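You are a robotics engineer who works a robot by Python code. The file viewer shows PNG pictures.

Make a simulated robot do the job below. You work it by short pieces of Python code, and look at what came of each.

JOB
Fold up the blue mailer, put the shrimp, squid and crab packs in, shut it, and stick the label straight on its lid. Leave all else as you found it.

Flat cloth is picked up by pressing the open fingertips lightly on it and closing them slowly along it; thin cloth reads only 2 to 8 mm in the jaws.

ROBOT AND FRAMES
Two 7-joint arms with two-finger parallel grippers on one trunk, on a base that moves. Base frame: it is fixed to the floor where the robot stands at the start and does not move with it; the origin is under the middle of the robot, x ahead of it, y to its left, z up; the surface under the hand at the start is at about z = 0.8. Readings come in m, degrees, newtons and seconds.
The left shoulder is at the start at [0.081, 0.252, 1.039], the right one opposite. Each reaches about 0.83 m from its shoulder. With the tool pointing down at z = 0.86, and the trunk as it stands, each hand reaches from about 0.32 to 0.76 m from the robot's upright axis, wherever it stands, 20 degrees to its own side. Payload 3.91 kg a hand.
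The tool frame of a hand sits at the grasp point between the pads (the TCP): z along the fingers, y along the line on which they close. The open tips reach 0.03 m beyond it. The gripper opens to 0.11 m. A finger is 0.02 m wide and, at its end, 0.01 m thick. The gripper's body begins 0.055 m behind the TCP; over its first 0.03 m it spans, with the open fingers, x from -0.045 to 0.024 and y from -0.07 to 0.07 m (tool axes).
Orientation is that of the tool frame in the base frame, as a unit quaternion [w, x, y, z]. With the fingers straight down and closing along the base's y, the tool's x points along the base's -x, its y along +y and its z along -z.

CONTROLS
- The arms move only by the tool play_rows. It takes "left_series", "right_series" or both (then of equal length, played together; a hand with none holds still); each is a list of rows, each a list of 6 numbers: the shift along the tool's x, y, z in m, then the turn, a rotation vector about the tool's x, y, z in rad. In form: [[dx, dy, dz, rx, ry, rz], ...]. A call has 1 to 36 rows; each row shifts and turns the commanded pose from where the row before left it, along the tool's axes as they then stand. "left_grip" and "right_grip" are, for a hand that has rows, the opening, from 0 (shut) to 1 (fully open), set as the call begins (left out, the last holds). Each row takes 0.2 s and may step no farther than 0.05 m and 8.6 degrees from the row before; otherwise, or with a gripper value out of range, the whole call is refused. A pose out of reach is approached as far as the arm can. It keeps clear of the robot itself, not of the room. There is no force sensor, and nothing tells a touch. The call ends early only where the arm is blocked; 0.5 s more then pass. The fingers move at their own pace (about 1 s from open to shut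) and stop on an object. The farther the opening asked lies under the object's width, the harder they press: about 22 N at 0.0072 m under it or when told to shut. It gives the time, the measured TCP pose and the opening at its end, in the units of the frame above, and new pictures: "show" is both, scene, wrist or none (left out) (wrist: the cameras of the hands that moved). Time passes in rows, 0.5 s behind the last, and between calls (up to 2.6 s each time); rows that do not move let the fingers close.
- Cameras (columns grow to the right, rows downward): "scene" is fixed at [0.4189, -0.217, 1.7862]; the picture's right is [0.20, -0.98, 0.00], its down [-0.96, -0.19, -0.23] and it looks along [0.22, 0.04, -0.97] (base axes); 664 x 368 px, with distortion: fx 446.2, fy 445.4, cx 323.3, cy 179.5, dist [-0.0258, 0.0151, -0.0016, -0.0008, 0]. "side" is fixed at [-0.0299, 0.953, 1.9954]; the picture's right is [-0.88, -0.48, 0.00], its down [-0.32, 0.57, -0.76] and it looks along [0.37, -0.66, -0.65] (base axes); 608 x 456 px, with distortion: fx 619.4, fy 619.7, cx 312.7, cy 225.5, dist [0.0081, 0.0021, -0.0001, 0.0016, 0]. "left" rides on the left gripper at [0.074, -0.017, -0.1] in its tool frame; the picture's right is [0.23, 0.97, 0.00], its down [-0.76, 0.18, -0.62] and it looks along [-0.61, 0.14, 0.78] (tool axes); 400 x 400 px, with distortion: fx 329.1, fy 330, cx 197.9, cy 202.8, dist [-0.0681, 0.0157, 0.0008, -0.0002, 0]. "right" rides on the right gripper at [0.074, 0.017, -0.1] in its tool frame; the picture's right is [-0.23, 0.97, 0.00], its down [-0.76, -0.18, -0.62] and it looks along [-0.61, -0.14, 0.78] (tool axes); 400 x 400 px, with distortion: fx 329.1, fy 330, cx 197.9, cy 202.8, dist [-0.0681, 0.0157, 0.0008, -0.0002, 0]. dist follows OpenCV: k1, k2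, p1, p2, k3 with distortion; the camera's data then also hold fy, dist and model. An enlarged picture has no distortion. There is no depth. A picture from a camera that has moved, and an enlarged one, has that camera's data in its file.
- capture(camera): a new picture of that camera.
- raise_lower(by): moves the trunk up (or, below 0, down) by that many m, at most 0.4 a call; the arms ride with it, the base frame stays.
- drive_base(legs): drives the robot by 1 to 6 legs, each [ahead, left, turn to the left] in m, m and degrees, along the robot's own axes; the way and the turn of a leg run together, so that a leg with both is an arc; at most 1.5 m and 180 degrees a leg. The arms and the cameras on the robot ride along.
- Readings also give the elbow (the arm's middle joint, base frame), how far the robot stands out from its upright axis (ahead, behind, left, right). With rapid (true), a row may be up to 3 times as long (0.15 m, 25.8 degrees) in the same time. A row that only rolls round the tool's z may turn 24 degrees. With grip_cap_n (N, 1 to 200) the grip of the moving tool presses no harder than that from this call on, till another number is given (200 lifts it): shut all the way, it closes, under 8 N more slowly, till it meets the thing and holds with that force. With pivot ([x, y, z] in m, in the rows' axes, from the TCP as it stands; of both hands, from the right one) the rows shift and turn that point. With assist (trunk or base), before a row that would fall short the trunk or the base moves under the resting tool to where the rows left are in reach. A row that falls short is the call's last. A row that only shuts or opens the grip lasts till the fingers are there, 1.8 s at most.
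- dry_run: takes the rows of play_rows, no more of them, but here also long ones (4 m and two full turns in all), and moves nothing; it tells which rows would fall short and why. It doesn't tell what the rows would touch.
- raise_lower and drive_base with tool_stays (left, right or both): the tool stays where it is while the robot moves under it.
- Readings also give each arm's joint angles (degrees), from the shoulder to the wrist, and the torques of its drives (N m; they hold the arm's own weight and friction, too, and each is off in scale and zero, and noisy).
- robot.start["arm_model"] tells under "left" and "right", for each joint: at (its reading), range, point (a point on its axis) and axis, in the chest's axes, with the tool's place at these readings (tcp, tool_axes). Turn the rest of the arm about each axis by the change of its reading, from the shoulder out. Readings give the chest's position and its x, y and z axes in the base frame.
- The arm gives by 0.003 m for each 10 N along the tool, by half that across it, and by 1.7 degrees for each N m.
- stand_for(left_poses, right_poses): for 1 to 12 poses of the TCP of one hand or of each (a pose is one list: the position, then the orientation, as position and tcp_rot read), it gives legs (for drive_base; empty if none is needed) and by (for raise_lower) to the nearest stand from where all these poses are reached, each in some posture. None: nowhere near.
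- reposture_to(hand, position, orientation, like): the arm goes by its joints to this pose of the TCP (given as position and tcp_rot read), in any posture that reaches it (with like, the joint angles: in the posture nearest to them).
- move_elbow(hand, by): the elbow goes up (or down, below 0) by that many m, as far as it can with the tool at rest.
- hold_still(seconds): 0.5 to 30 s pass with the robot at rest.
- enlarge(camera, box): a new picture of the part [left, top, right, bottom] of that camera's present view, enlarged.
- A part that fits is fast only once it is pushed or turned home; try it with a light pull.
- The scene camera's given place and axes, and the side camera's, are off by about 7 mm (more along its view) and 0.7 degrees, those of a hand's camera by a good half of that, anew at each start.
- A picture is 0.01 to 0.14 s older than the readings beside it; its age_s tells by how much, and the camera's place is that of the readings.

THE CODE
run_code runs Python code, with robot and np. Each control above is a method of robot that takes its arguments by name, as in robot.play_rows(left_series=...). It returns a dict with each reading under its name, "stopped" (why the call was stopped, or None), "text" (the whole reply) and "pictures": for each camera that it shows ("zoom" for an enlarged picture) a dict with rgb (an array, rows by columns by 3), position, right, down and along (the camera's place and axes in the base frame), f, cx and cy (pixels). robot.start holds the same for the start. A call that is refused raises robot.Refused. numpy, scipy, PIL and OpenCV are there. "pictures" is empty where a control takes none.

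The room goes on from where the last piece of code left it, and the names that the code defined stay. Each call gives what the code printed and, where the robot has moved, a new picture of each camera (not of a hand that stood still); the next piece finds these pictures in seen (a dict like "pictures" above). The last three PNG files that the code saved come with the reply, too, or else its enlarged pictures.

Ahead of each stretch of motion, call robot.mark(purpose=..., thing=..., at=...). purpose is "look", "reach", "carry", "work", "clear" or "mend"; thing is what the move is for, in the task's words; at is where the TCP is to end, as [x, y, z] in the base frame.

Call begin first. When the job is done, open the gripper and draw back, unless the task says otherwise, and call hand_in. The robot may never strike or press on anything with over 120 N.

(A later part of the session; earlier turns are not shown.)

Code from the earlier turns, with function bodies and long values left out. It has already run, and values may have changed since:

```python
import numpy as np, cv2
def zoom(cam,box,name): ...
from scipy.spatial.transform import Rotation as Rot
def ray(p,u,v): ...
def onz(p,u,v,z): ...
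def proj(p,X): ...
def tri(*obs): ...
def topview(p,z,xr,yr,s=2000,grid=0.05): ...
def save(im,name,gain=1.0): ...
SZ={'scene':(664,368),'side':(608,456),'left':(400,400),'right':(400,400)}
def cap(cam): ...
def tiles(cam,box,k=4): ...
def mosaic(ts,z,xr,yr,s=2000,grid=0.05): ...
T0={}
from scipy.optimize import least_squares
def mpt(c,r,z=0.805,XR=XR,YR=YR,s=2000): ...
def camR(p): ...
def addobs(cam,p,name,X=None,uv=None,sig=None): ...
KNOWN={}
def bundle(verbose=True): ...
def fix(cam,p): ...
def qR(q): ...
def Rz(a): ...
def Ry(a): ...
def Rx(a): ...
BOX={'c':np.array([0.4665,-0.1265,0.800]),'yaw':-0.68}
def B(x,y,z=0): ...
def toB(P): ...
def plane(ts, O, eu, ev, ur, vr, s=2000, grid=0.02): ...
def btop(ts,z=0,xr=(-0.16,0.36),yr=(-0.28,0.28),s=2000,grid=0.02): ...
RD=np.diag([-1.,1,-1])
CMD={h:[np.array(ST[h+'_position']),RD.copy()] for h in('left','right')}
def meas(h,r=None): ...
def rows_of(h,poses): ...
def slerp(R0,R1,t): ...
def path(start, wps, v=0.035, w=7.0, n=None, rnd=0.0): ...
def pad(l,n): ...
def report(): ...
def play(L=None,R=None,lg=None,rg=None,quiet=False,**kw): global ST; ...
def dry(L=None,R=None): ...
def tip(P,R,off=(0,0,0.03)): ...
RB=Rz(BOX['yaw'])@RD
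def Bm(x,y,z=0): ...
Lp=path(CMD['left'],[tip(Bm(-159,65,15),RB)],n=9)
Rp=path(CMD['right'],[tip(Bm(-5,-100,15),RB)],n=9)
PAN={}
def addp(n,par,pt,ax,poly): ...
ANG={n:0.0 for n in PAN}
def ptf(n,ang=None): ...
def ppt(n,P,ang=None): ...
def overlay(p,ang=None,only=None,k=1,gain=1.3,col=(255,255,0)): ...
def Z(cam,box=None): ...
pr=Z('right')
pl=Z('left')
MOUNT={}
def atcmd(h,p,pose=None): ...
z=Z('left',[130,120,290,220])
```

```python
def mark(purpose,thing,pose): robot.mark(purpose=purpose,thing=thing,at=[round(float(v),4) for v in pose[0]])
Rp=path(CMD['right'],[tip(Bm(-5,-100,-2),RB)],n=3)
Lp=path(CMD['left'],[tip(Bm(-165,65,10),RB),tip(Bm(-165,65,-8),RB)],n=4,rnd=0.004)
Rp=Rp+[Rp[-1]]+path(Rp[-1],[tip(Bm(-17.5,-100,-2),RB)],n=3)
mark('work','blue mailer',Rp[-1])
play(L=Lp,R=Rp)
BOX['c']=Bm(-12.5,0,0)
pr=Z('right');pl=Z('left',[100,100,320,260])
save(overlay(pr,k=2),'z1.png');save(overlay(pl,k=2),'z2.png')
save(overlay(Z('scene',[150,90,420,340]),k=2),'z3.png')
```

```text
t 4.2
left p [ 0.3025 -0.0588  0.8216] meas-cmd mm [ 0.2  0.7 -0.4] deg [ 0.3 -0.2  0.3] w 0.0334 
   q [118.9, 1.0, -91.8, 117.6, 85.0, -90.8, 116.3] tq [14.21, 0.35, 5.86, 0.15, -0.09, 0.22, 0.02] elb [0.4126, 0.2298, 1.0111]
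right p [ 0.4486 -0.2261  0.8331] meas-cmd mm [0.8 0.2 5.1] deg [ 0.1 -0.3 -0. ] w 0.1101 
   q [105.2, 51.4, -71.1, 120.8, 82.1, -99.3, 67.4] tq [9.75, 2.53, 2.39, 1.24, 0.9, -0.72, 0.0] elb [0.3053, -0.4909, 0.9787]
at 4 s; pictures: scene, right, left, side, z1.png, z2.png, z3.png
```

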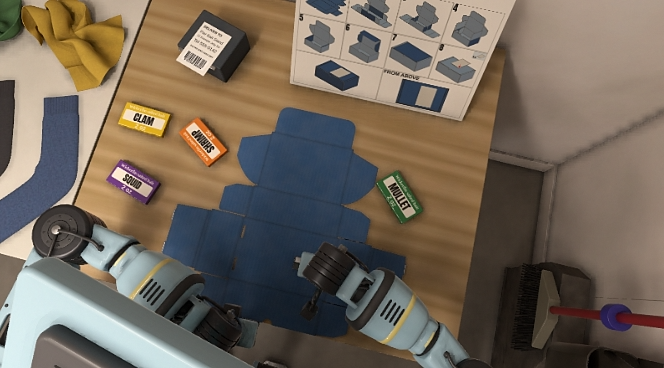

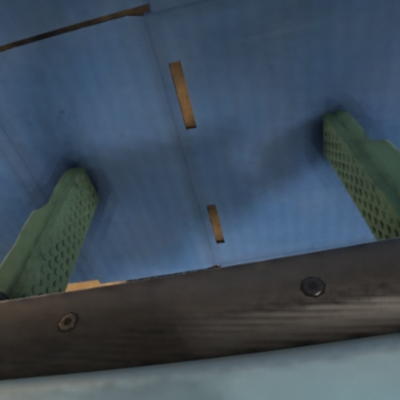

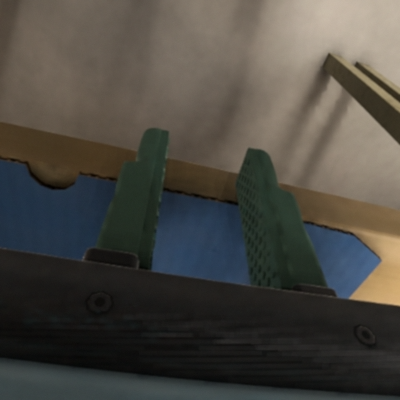

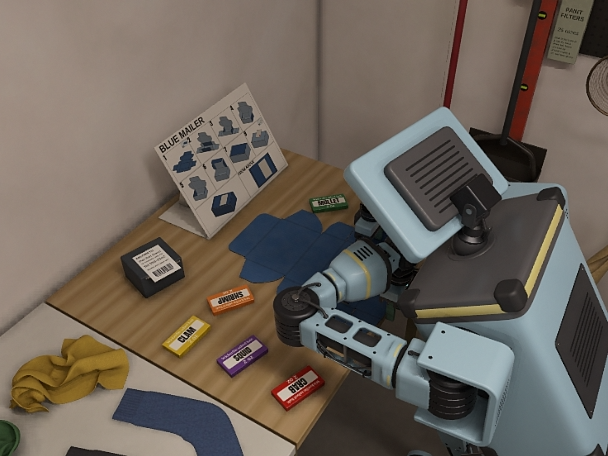

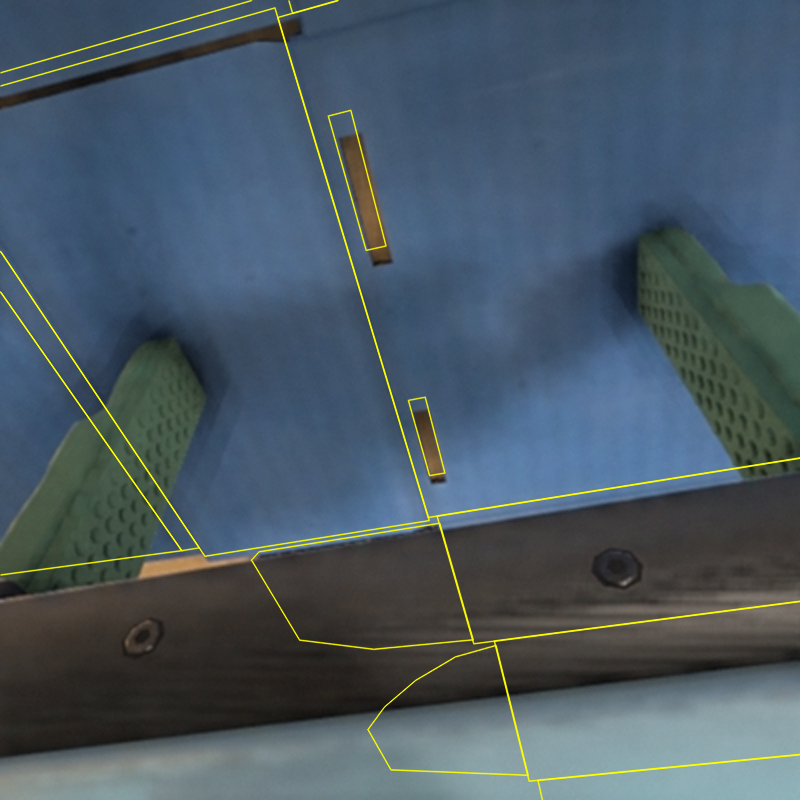

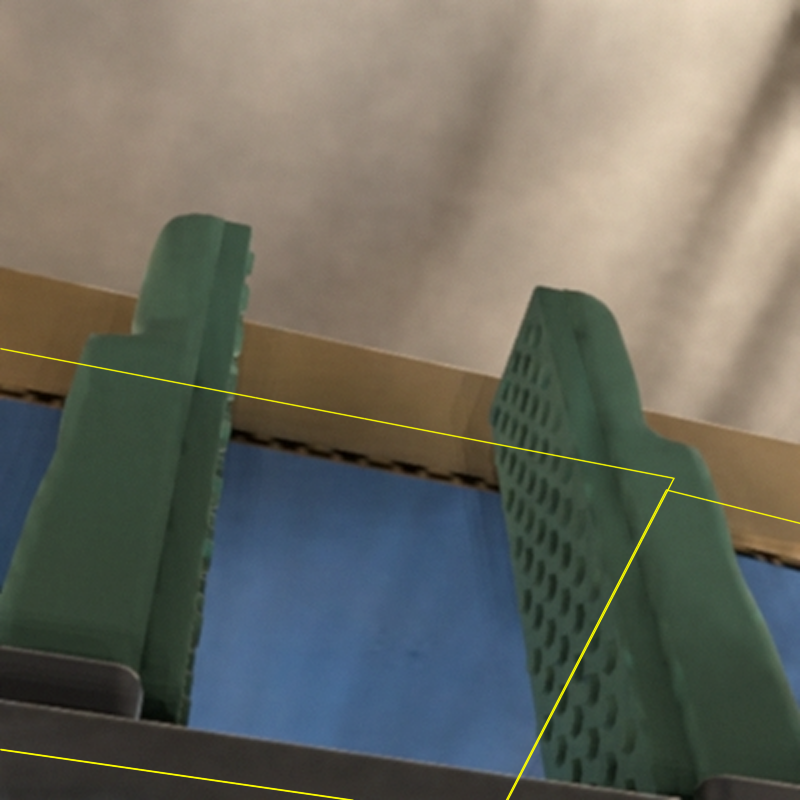

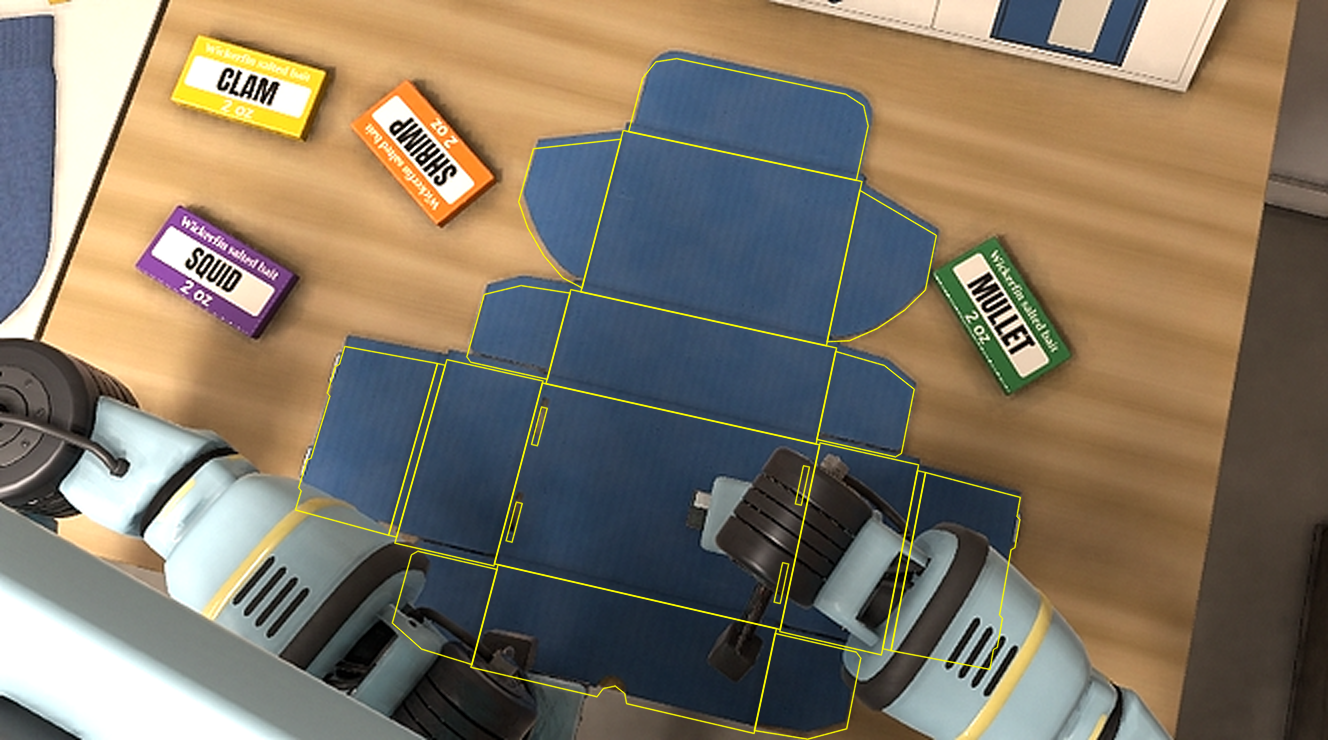

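```python
def pk(p,k,uv): return (uv[0]+0.5)/k-0.5,(uv[1]+0.5)/k-0.5
obj=np.array([(-51,-104.3,0),(-51,-99.7,0),(-22,-99.7,0),(-22,-104.3,0),(22,-104.3,0),(22,-99.7,0),(51,-99.7,0),(51,-104.3,0),(-72.5,-105.3,0),(70.5,-184.3,0)])/1000
z1=Z('right',[130,0,230,140]);z2=Z('right',[80,190,240,300])
save(cv2.resize(z1['rgb'],None,fx=2,fy=2,interpolation=cv2.INTER_CUBIC),'z1.png',1.5);save(cv2.resize(z2['rgb'],None,fx=2,fy=2,interpolation=cv2.INTER_CUBIC),'z2.png',1.5)
# left: rays to the edge in the tool frame
q=atcmd('left',pl,(np.zeros(3),np.eye(3)))
for uv in ((240,446),(490,492),(60,409)):
    print([ (onz(q,*pk(q,2,uv),z)*1000).round(1) for z in (0.019,0.022)])
for uv in ((491,420),(538,287),(252,226)): print('tip',(onz(q,*pk(q,2,uv),0.03)*1000).round(1))
```

```text
[array([-14.1, -14. ,  19. ]), array([-16.4, -13.8,  22. ])]
[array([-14.2,  17.6,  19. ]), array([-16.4,  18.5,  22. ])]
[array([-13.6, -35.6,  19. ]), array([-15.8, -36. ,  22. ])]
tip [-10.9  17.7  30. ]
tip [ 9.1 17.4 30. ]
tip [  9.2 -17.4  30. ]
at 4 s; pictures: z1.png, z2.png
```

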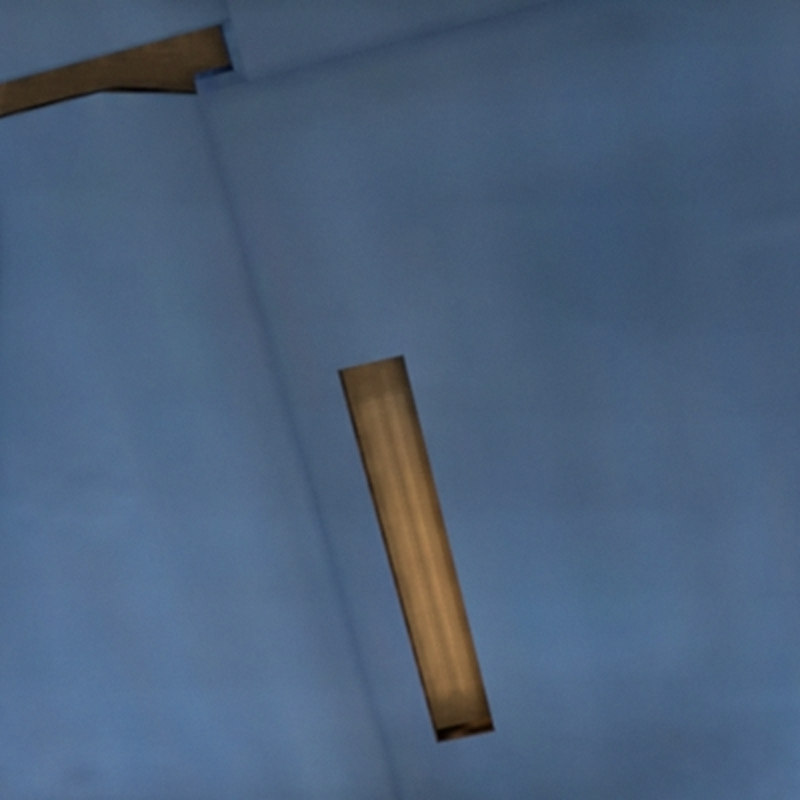

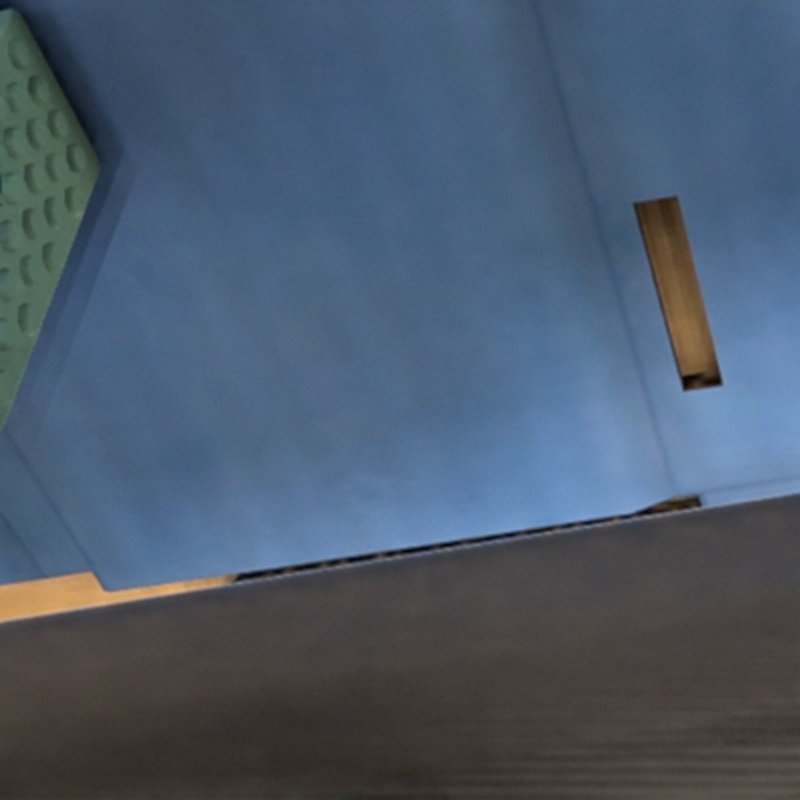

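```python
obs=[(z1,(338,370),(-51,-104.3)),(z1,(404,355),(-51,-99.7)),(z1,(495,731),(-22,-99.7)),(z1,(437,743),(-22,-104.3)),(z2,(634,203),(22,-104.3)),(z2,(678,196),(22,-99.7)),(z2,(723,385),(51,-99.7)),(z2,(683,391),(51,-104.3)),(z2,(103,591),(70.5,-184.3)),(z1,(195,94),(-69,-108.3))]
def f(x):
    r=[]
    for p,uv,(a,b) in obs:
        q=atcmd('right',p,(np.zeros(3),np.eye(3)))
        X=np.array(x[:3])/1000+RD@Rz(x[3])@np.array([a,b,0])/1000
        r+=list(proj(q,X)[0]-np.array(pk(p,2,uv)))
    return r
s=least_squares(f,[0,100,30,0]);print(s.x,np.round(s.fun,1))
print('right cam z',seen['right']['position'],'left cam',seen['left']['position'])
```

```text
[ -8.4823 100.3681  32.9339  -0.6354] [-0.4 -0.7 -1.6 -0.8 -1.  -0.7 -0.1 -0.8 -0.5 -0.  -1.  -0.3 -0.   0.9  0.4  1.   1.2  1.3  2.8  1. ]
right cam z [ 0.3754 -0.2087  0.9319] left cam [ 0.2292 -0.075   0.9208]
at 4 s; pictures: none, as the robot has not moved
```

```python
for n in list(KNOWN):
    h='left' if 'left' in n else 'right'
    y0=robot.start[h+'_position'][1]; KNOWN[n][1]=y0+np.sign(KNOWN[n][1]-y0)*0.0558
PT,s=bundle()
print(np.mean([PT[k] for k in('bG','bH','bI','bJ')],0),PT['bG']-PT['bI'],PT['bG']-PT['bH'])
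for h in('left','right'):
    p=fix(h,T0[h][0]);P=np.array(robot.start[h+'_position'])
    MOUNT[h]=(RD.T@(p['position']-P),RD.T@camR(p)); print(h,MOUNT[h][0])
BOX['c']=Bm(4.2,0,2.8)
print(toB(CMD['left'][0])*1000, BOX)
```

```text
scene [  1.9  -3.1 -11.2] [ 0.16  0.19 -0.57]
side [-1.1 -2.7  6.7] [-0.38 -0.2  -0.13]
left [-4.  -2.1  0.3] [ 0.04 -0.08  0.1 ]
right [-1.6 -0.5 -3.5] [ 0.26 -0.02  0.25]
ztop 0.8018613342365053 +- 0.0014726669927329478 rms 0.3405884482649743
[ 0.4654 -0.1265  0.8019] [0.0025 0.2035 0.    ] [ 0.0731 -0.0009  0.    ]
left [ 0.0729 -0.02   -0.0971]
right [ 0.0771  0.0159 -0.1022]
[-156.7   65.    19.2] {'c': array([ 0.4582, -0.1264,  0.8028]), 'yaw': -0.68}
at 4 s; pictures: none, as the robot has not moved
```

```python
Lp=[tip(Bm(-152,65,-10.5),RB)]
for th in (4,10,18,27,37,48,60):
    t=np.radians(th)
    Lp.append(tip(Bm(-69-73*np.cos(t)-1.3*np.sin(t)-10,65,-10.5+74.5*np.sin(t)),RB))
for x in (-92,-79,-68,-60.5): Lp.append(tip(Bm(x-10,65,54),RB))
mark('work','blue mailer front wall',Lp[-1])
play(L=Lp)
ANG['front']=100
save(overlay(Z('scene',[180,200,400,345]),k=2),'z1.png')
save(overlay(Z('left'),k=2),'z2.png')
```

```text
t 7.1
left p [ 0.3895 -0.061   0.8861] meas-cmd mm [ 1.  -0.4 -0.7] deg [-0.2  0.3 -0.2] w 0.0334 
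   q [124.0, 4.1, -84.3, 103.9, 92.1, -95.2, 99.0] tq [16.71, 1.62, 6.56, -1.49, -0.78, 0.01, 0.19] elb [0.415, 0.248, 1.0449]
right p [ 0.4481 -0.226   0.8331] meas-cmd mm [0.3 0.3 5.1] deg [-0.  -0.5 -0.4] w 0.1101 
   q [105.0, 51.4, -71.2, 120.9, 81.8, -99.1, 67.9] tq [10.09, 3.04, 2.53, 1.24, 0.96, -0.6, -0.19] elb [0.3024, -0.4948, 0.9782]
at 7 s; pictures: scene, left, side, z1.png, z2.png
```

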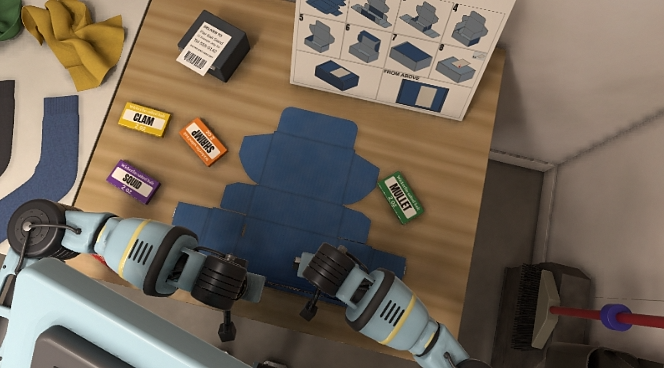

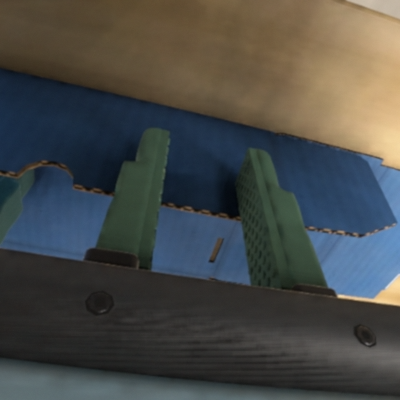

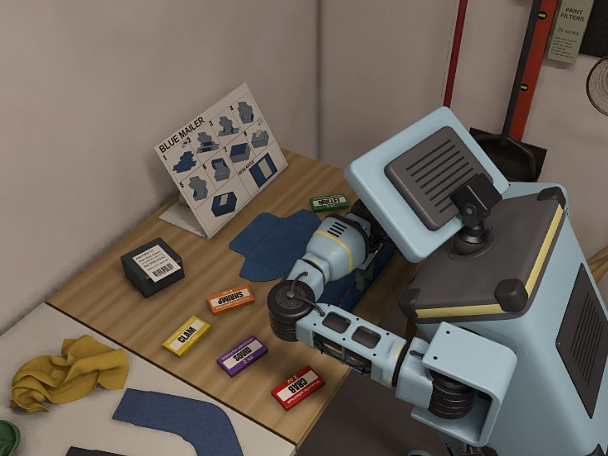

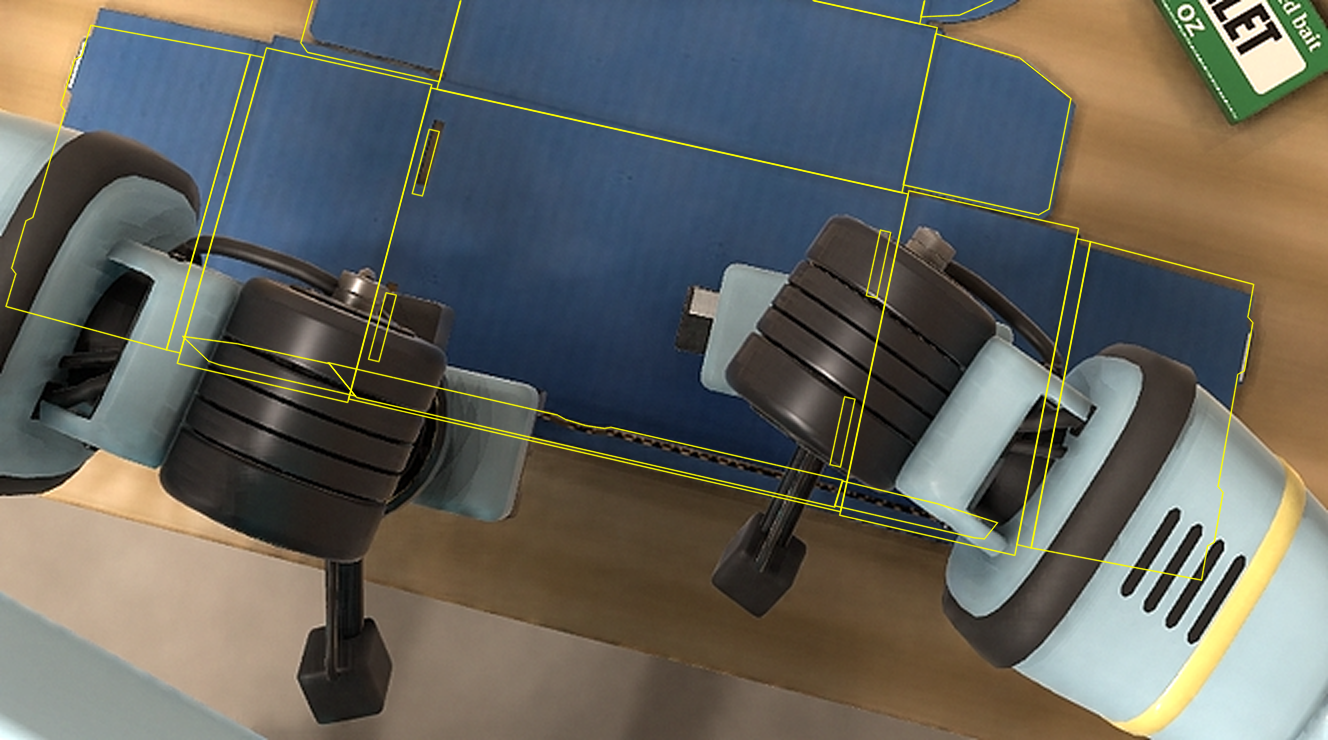

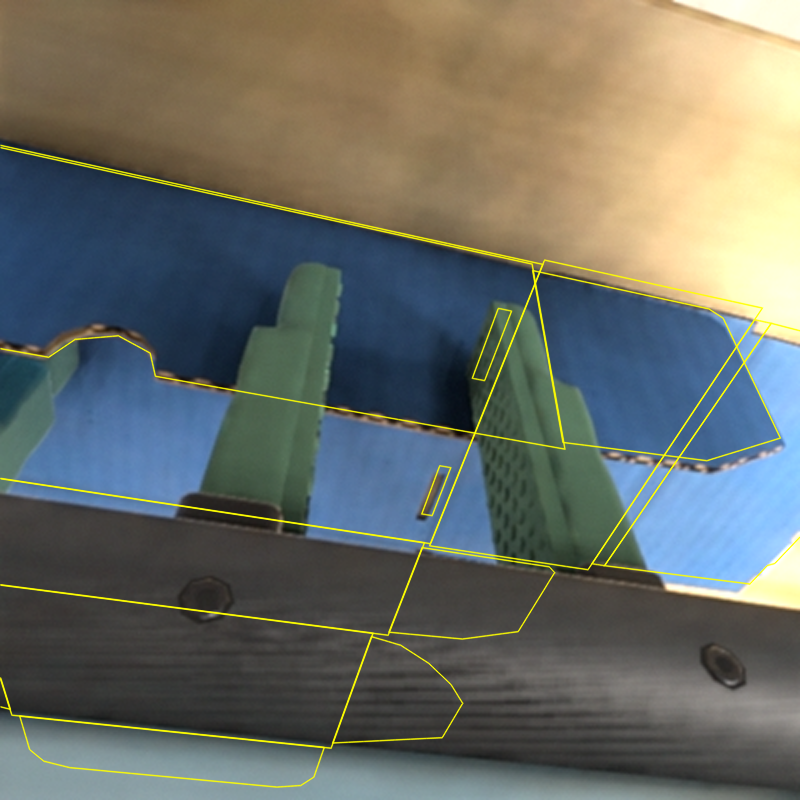

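```python
def fit(obs,angs=(),pose=True,lines=()):
    # obs: (pic,(u,v),panel,(x,y,z)); lines: (pic,(u,v),panel,P0,P1)
    c0=BOX['c'].copy();y0=BOX['yaw'];a0=[ANG[a] for a in angs]
    def setx(x):
        if pose: BOX['c']=c0+np.array([x[0],x[1],0])/1000;BOX['yaw']=y0+x[2]
        for a,v,d in zip(angs,a0,x[3:]): ANG[a]=v+d
    def f(x):
        setx(x);r=[]
        for p,uv,n,P in obs:
            X=ppt(n,P);o,d=ray(p,*uv);e=(X-o)-d*((X-o)@d);r+=list(e*1000)
        for p,uv,n,P0,P1 in lines:
            a,b=ppt(n,P0),ppt(n,P1);o,d=ray(p,*uv);m=np.cross(d,b-a);r.append(1000*(a-o)@m/np.linalg.norm(m))
        return np.r_[r,x*0.003]
    s=least_squares(f,np.zeros(3+len(angs)),diff_step=None,x_scale=1.0);setx(s.x)
    print('box',BOX['c'],round(BOX['yaw'],2),{a:round(ANG[a],1) for a in angs},'res',np.round(s.fun[:-len(s.x)],1))
def up(p,k=2):
    q=dict(p);q['rgb']=cv2.resize(p['rgb'],None,fx=k,fy=k,interpolation=cv2.INTER_CUBIC)
    q['f']=p['f']*k;q['cx']=(p['cx']+.5)*k-.5;q['cy']=(p['cy']+.5)*k-.5
    if 'fy' in p:q['fy']=p['fy']*k
    return q
Lp=path(CMD['left'],[tip(Bm(-122,65,54),RB)],n=4)
mark('work','blue mailer front wall',Lp[-1])
play(L=Lp)
a=up(Z('scene',[170,160,410,335]));b=up(Z('left'))
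save(a['rgb'],'z1.png',1.5);save(b['rgb'],'z2.png',1.3)
```

```text
t 8.5
left p [ 0.3384 -0.0591  0.8857] meas-cmd mm [ 1.4  0.9 -1.1] deg [-0.2  0.  -0. ] w 0.033 
   q [124.7, 2.8, -84.5, 112.7, 93.1, -94.5, 109.3] tq [14.19, 1.59, 6.57, -1.34, -0.17, 0.24, 0.05] elb [0.4143, 0.2366, 1.0505]
right p [ 0.4484 -0.2261  0.833 ] meas-cmd mm [0.6 0.2 5. ] deg [-0.  -0.5 -0.4] w 0.1101 
   q [105.2, 51.4, -71.1, 120.9, 82.0, -99.3, 67.9] tq [9.76, 2.71, 2.43, 1.29, 0.85, -0.56, -0.22] elb [0.3014, -0.4962, 0.9751]
at 8 s; pictures: scene, left, side, z1.png, z2.png
```

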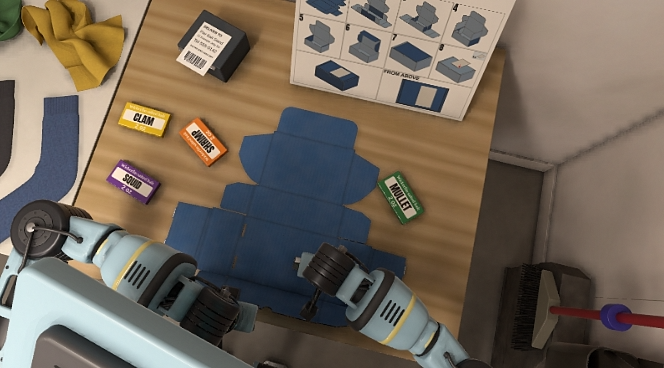

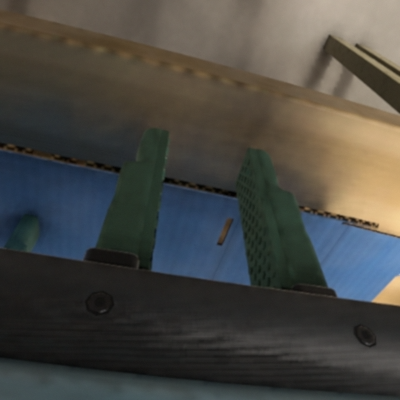

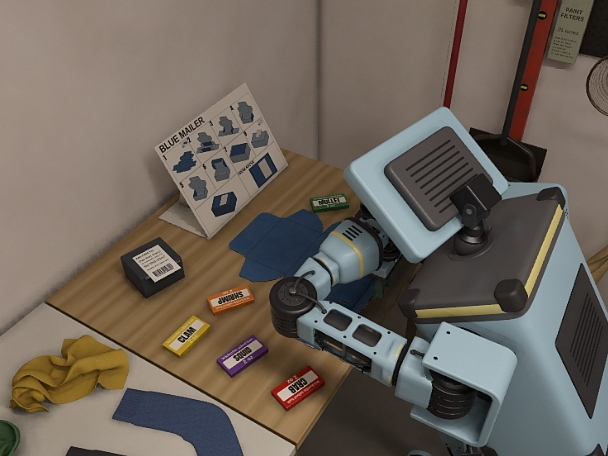

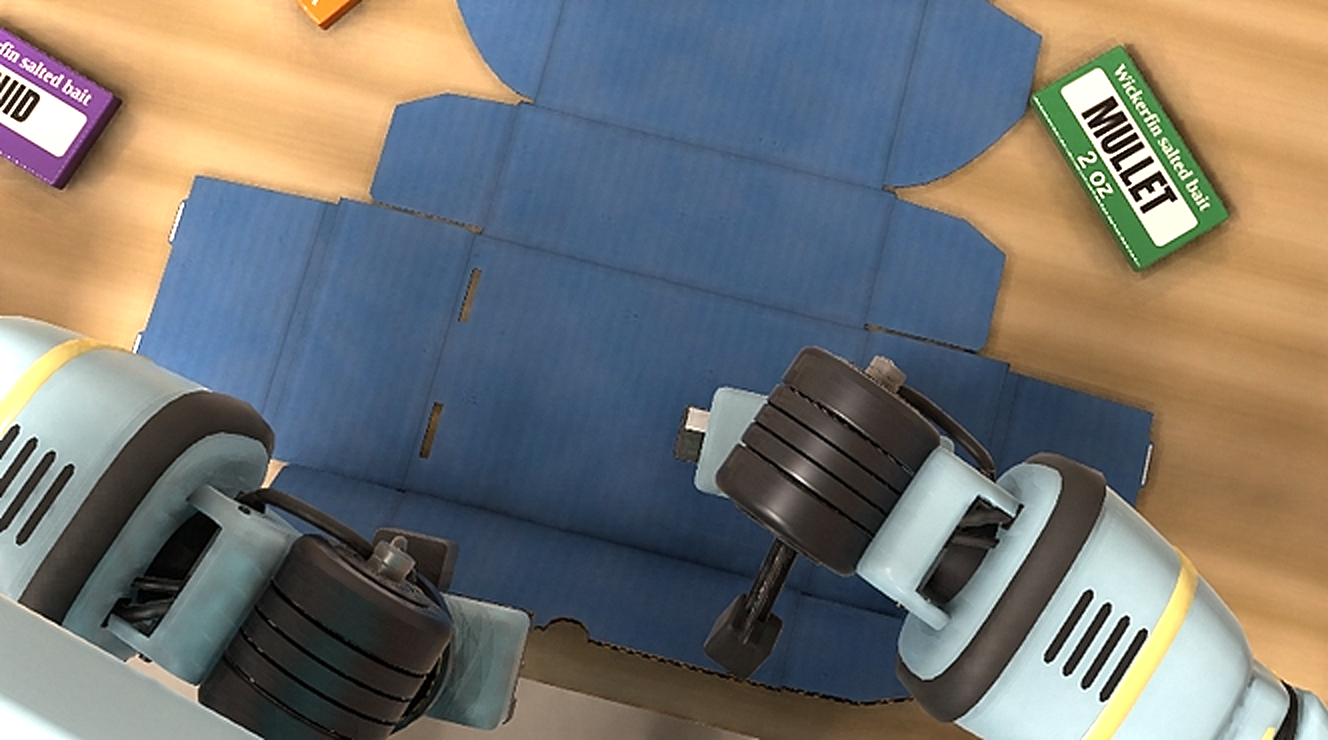

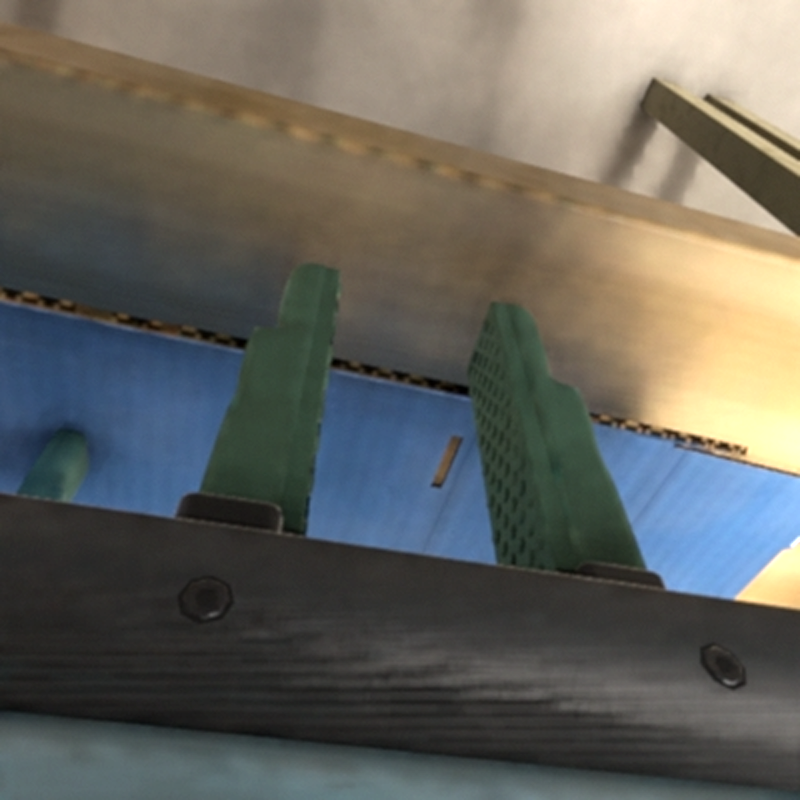

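```python
ANG['front']=55
fit([(a,(197,176),'inL',(63.3,263.5,0)),(a,(1153,412),'inR',(63.3,-263.5,0)),(a,(470,295),'base',(36.5,102,0)),(a,(431,430),'base',(-36.5,102,0)),(a,(1041,36),'flR',(249,-163.5,0)),(a,(399,104),'beL',(126,170,0))],['front'],
    lines=[(a,(640,648),'front',(-143.5,-11,0),(-143.5,-105,0)),(a,(700,664),'front',(-143.5,-11,0),(-143.5,-105,0))])
e=ppt('front',(-143.5,45,-2.7));print(toB(e)*1000,(toB(CMD['left'][0])*1000)+[10,0,-30])
c=up(Z('left',[130,120,290,240]));save(overlay(c),'z1.png')
```

```text
box [ 0.4603 -0.1266  0.8028] -2.05 {'front': np.float64(54.7)} res [ 0.6  0.9  0.4 -0.1 -1.1  0.2  0.1 -0.1 -0.  -0.2 -0.1 -0.   0.5 -1.2  0.2 -0.9  1.5  0.2  0.1 -0.1]
[-113.2295   45.       58.6663] [-115.6423   62.1917   54.    ]
at 8 s; pictures: z1.png
```

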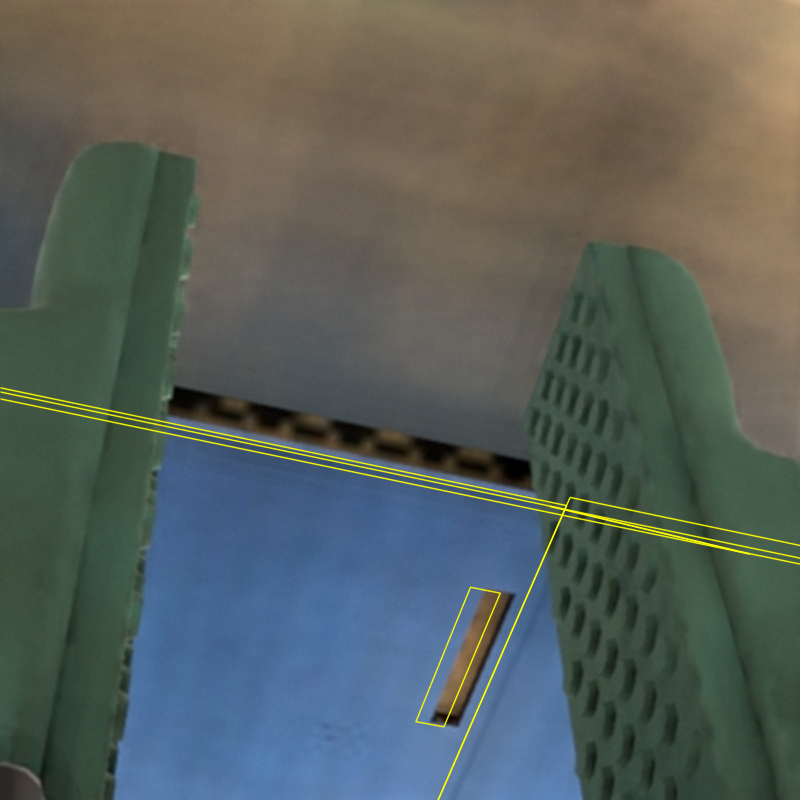

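```python
RB=Rz(BOX['yaw'])@RD
Lp=path(CMD['left'],[tip(Bm(-140,62,42),RB),tip(Bm(-152,62,20),RB)],n=4,rnd=0.01)
mark('work','blue mailer front wall',Lp[-1])
play(L=Lp)
a=up(Z('scene',[230,260,350,345]));b=up(Z('left'))
save(overlay(a),'z1.png',1.5);save(overlay(b),'z2.png',1.3)
```

```text
t 9.6
left p [ 0.311  -0.0586  0.854 ] meas-cmd mm [0.4 0.6 1.2] deg [-0.1  0.   0.1] w 0.033 
   q [121.6, 1.9, -88.0, 116.9, 89.1, -92.4, 113.0] tq [13.92, 0.25, 5.67, 0.0, -0.08, 0.27, -0.01] elb [0.4137, 0.2335, 1.0263]
right p [ 0.4484 -0.2261  0.833 ] meas-cmd mm [0.6 0.2 5. ] deg [-0.  -0.5 -0.4] w 0.1101 
   q [105.2, 51.4, -71.1, 120.9, 82.0, -99.3, 67.9] tq [9.72, 3.04, 2.7, 1.36, 0.81, -0.65, -0.21] elb [0.3014, -0.4962, 0.9751]
at 10 s; pictures: scene, left, side, z1.png, z2.png
```

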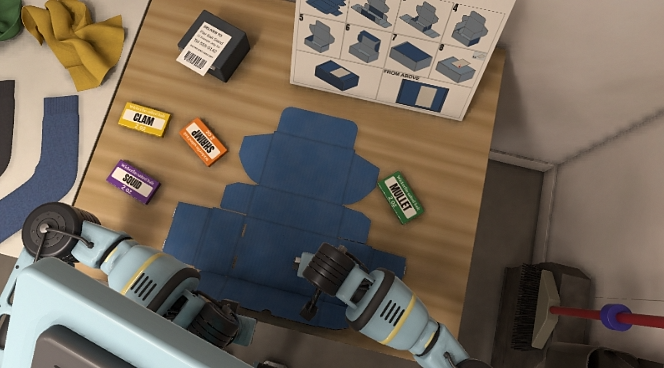

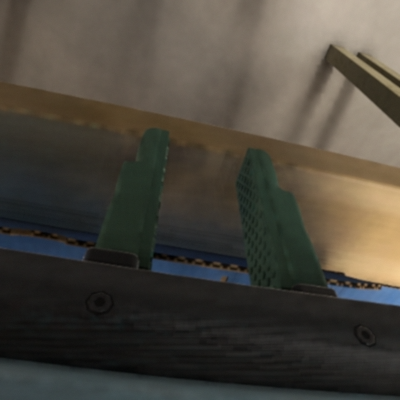

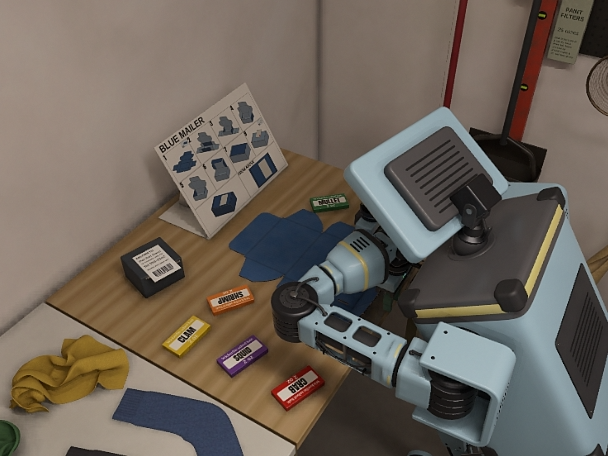

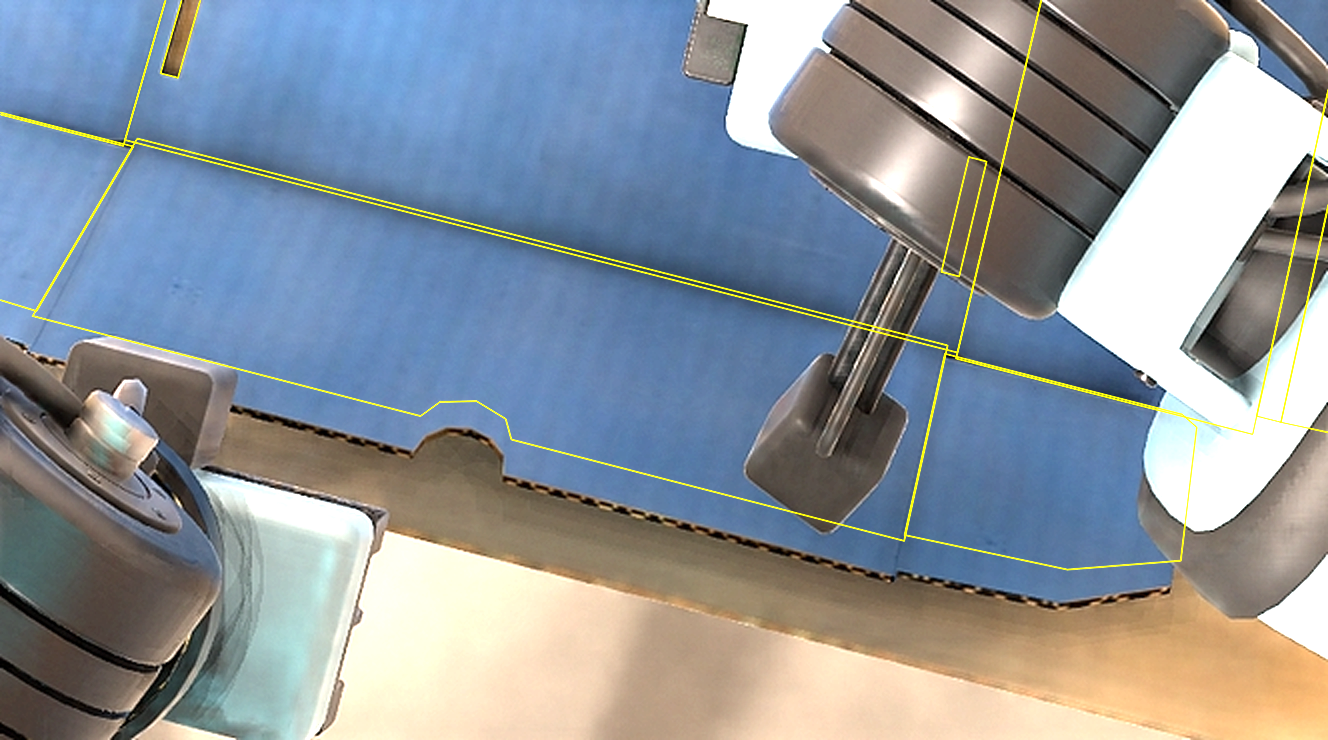

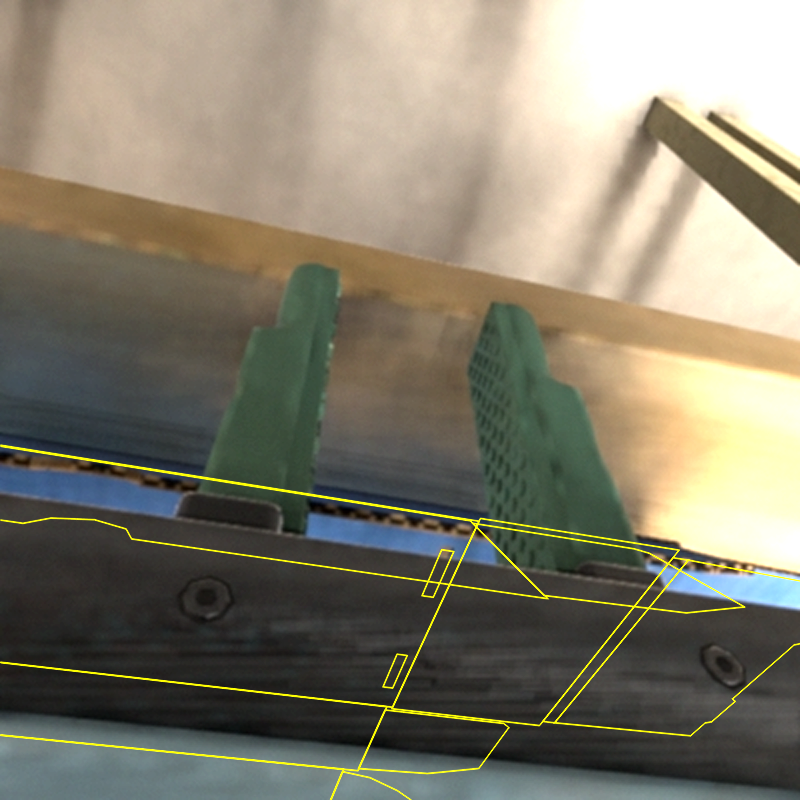

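```python
fit([],['front'],pose=False,lines=[(a,(640,510),'front',(-143.5,-11,0),(-143.5,-105,0)),(a,(820,555),'front',(-143.5,-11,0),(-143.5,-105,0)),(a,(300,421),'front',(-143.5,-11,0),(-143.5,-105,0))])
fit([],['front'],pose=False,lines=[(b,(400,528),'front',(-143.5,-11,0),(-143.5,-105,0)),(b,(100,480),'front',(-143.5,-11,0),(-143.5,-105,0))])
```

```text
box [ 0.4603 -0.1266  0.8028] -2.05 {'front': np.float64(46.3)} res [-0.2  0.1  0. ]
box [ 0.4603 -0.1266  0.8028] -2.05 {'front': np.float64(46.1)} res [ 0.2 -0.2]
at 10 s; pictures: none, as the robot has not moved
```

```python
def RBf(lean=0,roll=0,yaw=0):
    # lean>0: wrist toward the robot; roll>0: wrist toward the left; yaw about the vertical
    return Rz(BOX['yaw'])@Rx(-roll)@Ry(-lean)@Rz(yaw)@RD
print(RBf(8)[:,2],RBf(0,8)[:,2],toB(CMD['right'][0])*1000)
Rp=path(CMD['right'],[tip(Bm(-7,-100,8),RBf(1)),tip(Bm(18,-100,9),RBf(8)),tip(Bm(18,-100,-3),RBf(8))],n=6,rnd=0.004)
Lp=path(CMD['left'],[tip(Bm(-134,62,43),RB)],n=6)
for th in (53,62):
    t=np.radians(th); Lp.append(tip(Bm(-69-73.5*np.cos(t)-1.3*np.sin(t)-10,62,-11+74.5*np.sin(t)),RB))
for x in (-90,-75): Lp.append(tip(Bm(x-10,62,56),RB))
def fpt(th,r=58):
    t=np.radians(th); return tip(Bm(-69-r*np.cos(t)-1.35*np.sin(t)-10,62,-1.3+r*np.sin(t)-1.35*np.cos(t)),RB)
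Lp+=[fpt(t) for t in (98,111,123,133,140,143,143)]
dry(L=Lp,R=Rp)
mark('work','blue mailer front wall',Lp[-1])
play(L=Lp,R=Rp)
ANG['front']=143
a=up(Z('scene',[170,160,410,335]));b=up(Z('left'))
save(overlay(a),'z1.png');save(overlay(b),'z2.png')
```

```text
[ 0.1391 -0.005  -0.9903] [-0.005  -0.1391 -0.9903] [  -8.927  -100.0623   25.2   ]
every row is in reach
t 13.2
left p [ 0.4273 -0.0621  0.8703] meas-cmd mm [-1.8  1.3  2.8] deg [-0.2  0.2 -0.1] w 0.033 
   q [123.4, 4.0, -86.1, 96.8, 90.4, -93.6, 90.6] tq [15.27, 2.07, 4.3, -2.21, -1.42, 0.37, 0.06] elb [0.4139, 0.2437, 1.0379]
right p [ 0.4699 -0.2261  0.833 ] meas-cmd mm [-0.7  0.9  3.5] deg [ 0.1 -0.1 -0.4] w 0.1101 
   q [105.0, 51.5, -70.9, 121.6, 74.8, -96.7, 68.8] tq [11.88, 2.94, 3.9, 0.37, 0.26, 0.06, -0.23] elb [0.3009, -0.4941, 0.9727]
at 14 s; pictures: scene, right, left, side, z1.png, z2.png
```

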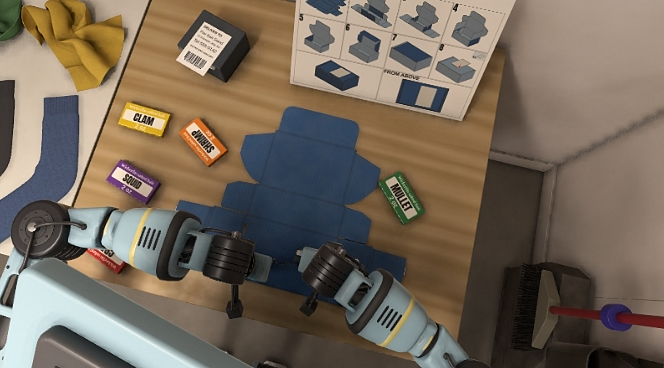

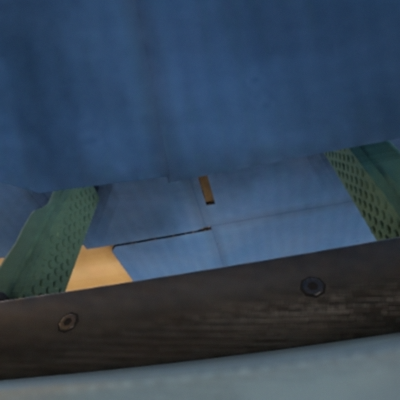

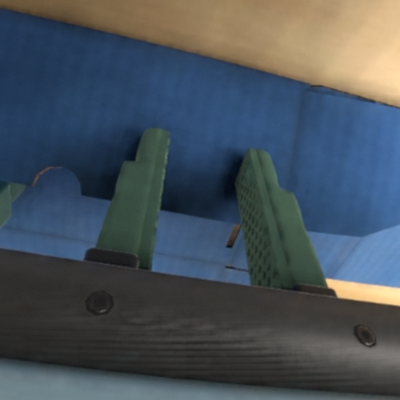

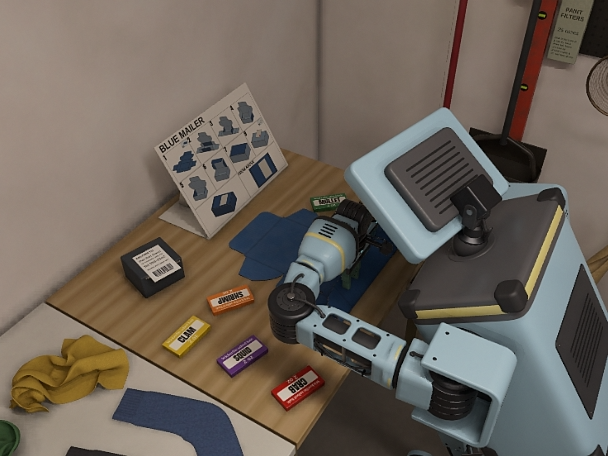

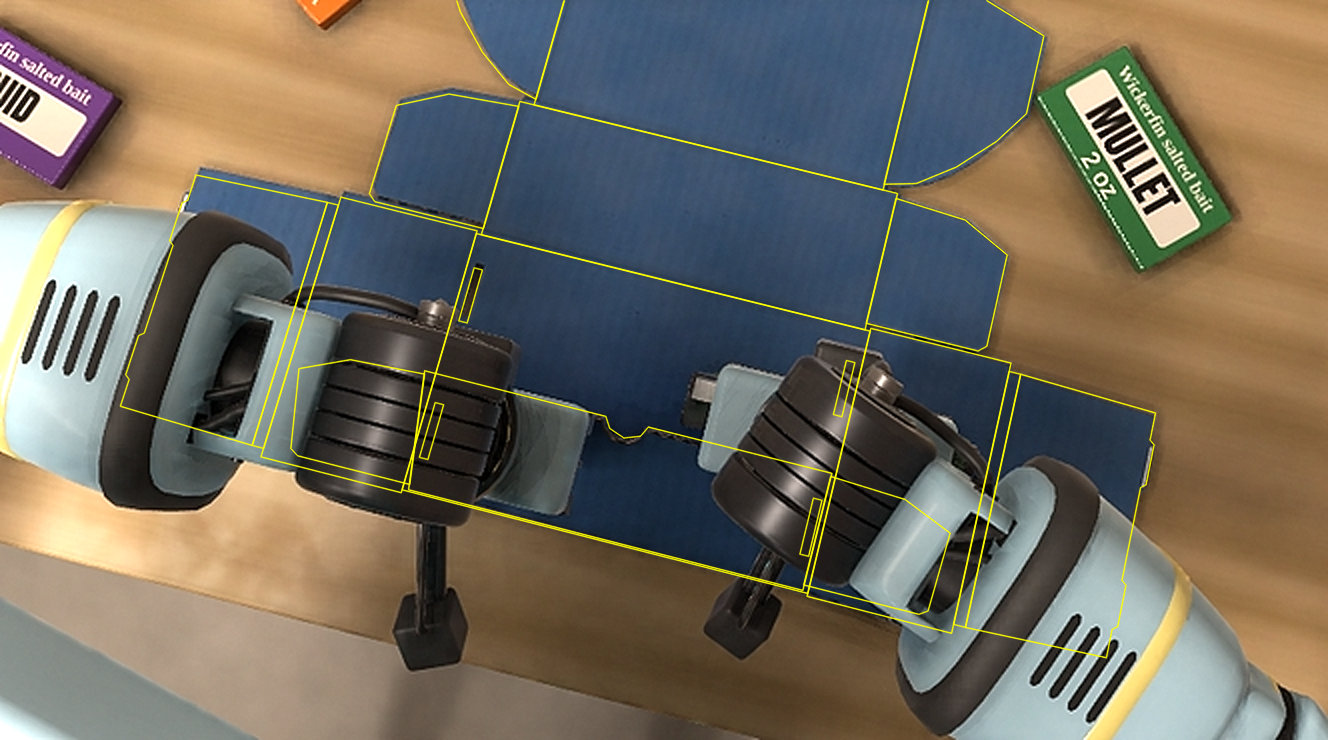

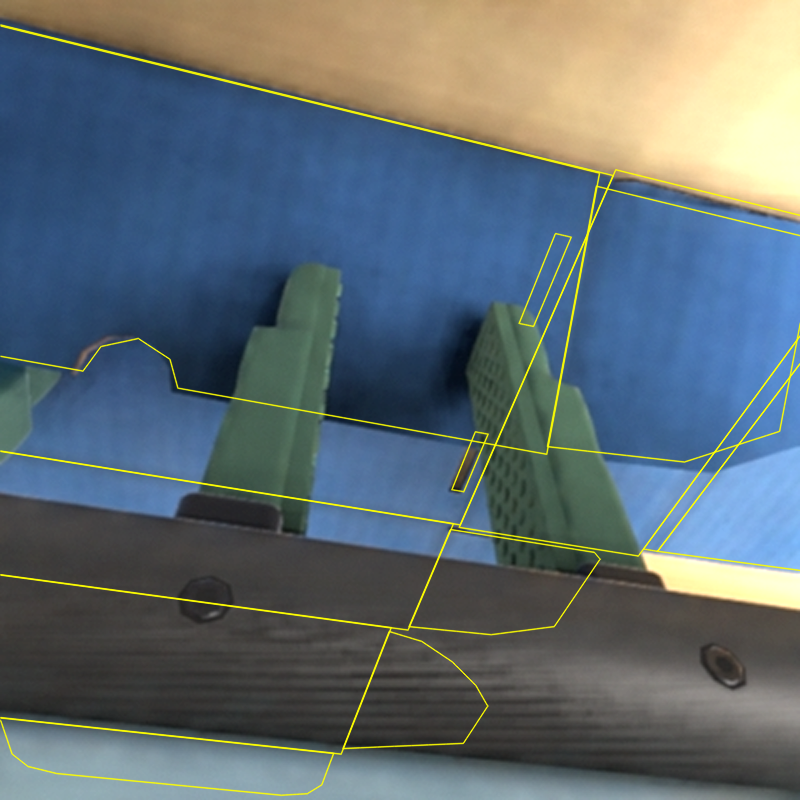

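```python
Lp=[fpt(t,59) for t in (136,122,104)]+[tip(Bm(x-10,62,56),RB) for x in (-78,-98,-110)]
mark('clear','blue mailer front wall',Lp[-1])
play(L=Lp)
ANG['front']=80
a=up(Z('scene',[170,160,410,335]));b=up(Z('left'))
save(overlay(a),'z1.png');save(overlay(b),'z2.png')
```

```text
t 15.6
left p [ 0.3415 -0.0592  0.8882] meas-cmd mm [-1.1  1.2 -0.6] deg [-0.2  0.  -0. ] w 0.033 
   q [125.0, 3.0, -84.2, 111.7, 93.4, -94.7, 106.9] tq [14.76, 0.69, 5.91, -0.84, -0.12, 0.26, -0.06] elb [0.4153, 0.2394, 1.0479]
right p [ 0.47   -0.2261  0.833 ] meas-cmd mm [-0.6  0.9  3.5] deg [ 0.2 -0.  -0.4] w 0.1101 
   q [105.0, 51.5, -70.9, 121.6, 74.9, -96.7, 68.8] tq [12.32, 2.07, 4.09, 0.39, -0.08, 0.08, -0.19] elb [0.3009, -0.4941, 0.9727]
at 16 s; pictures: scene, left, side, z1.png, z2.png
```

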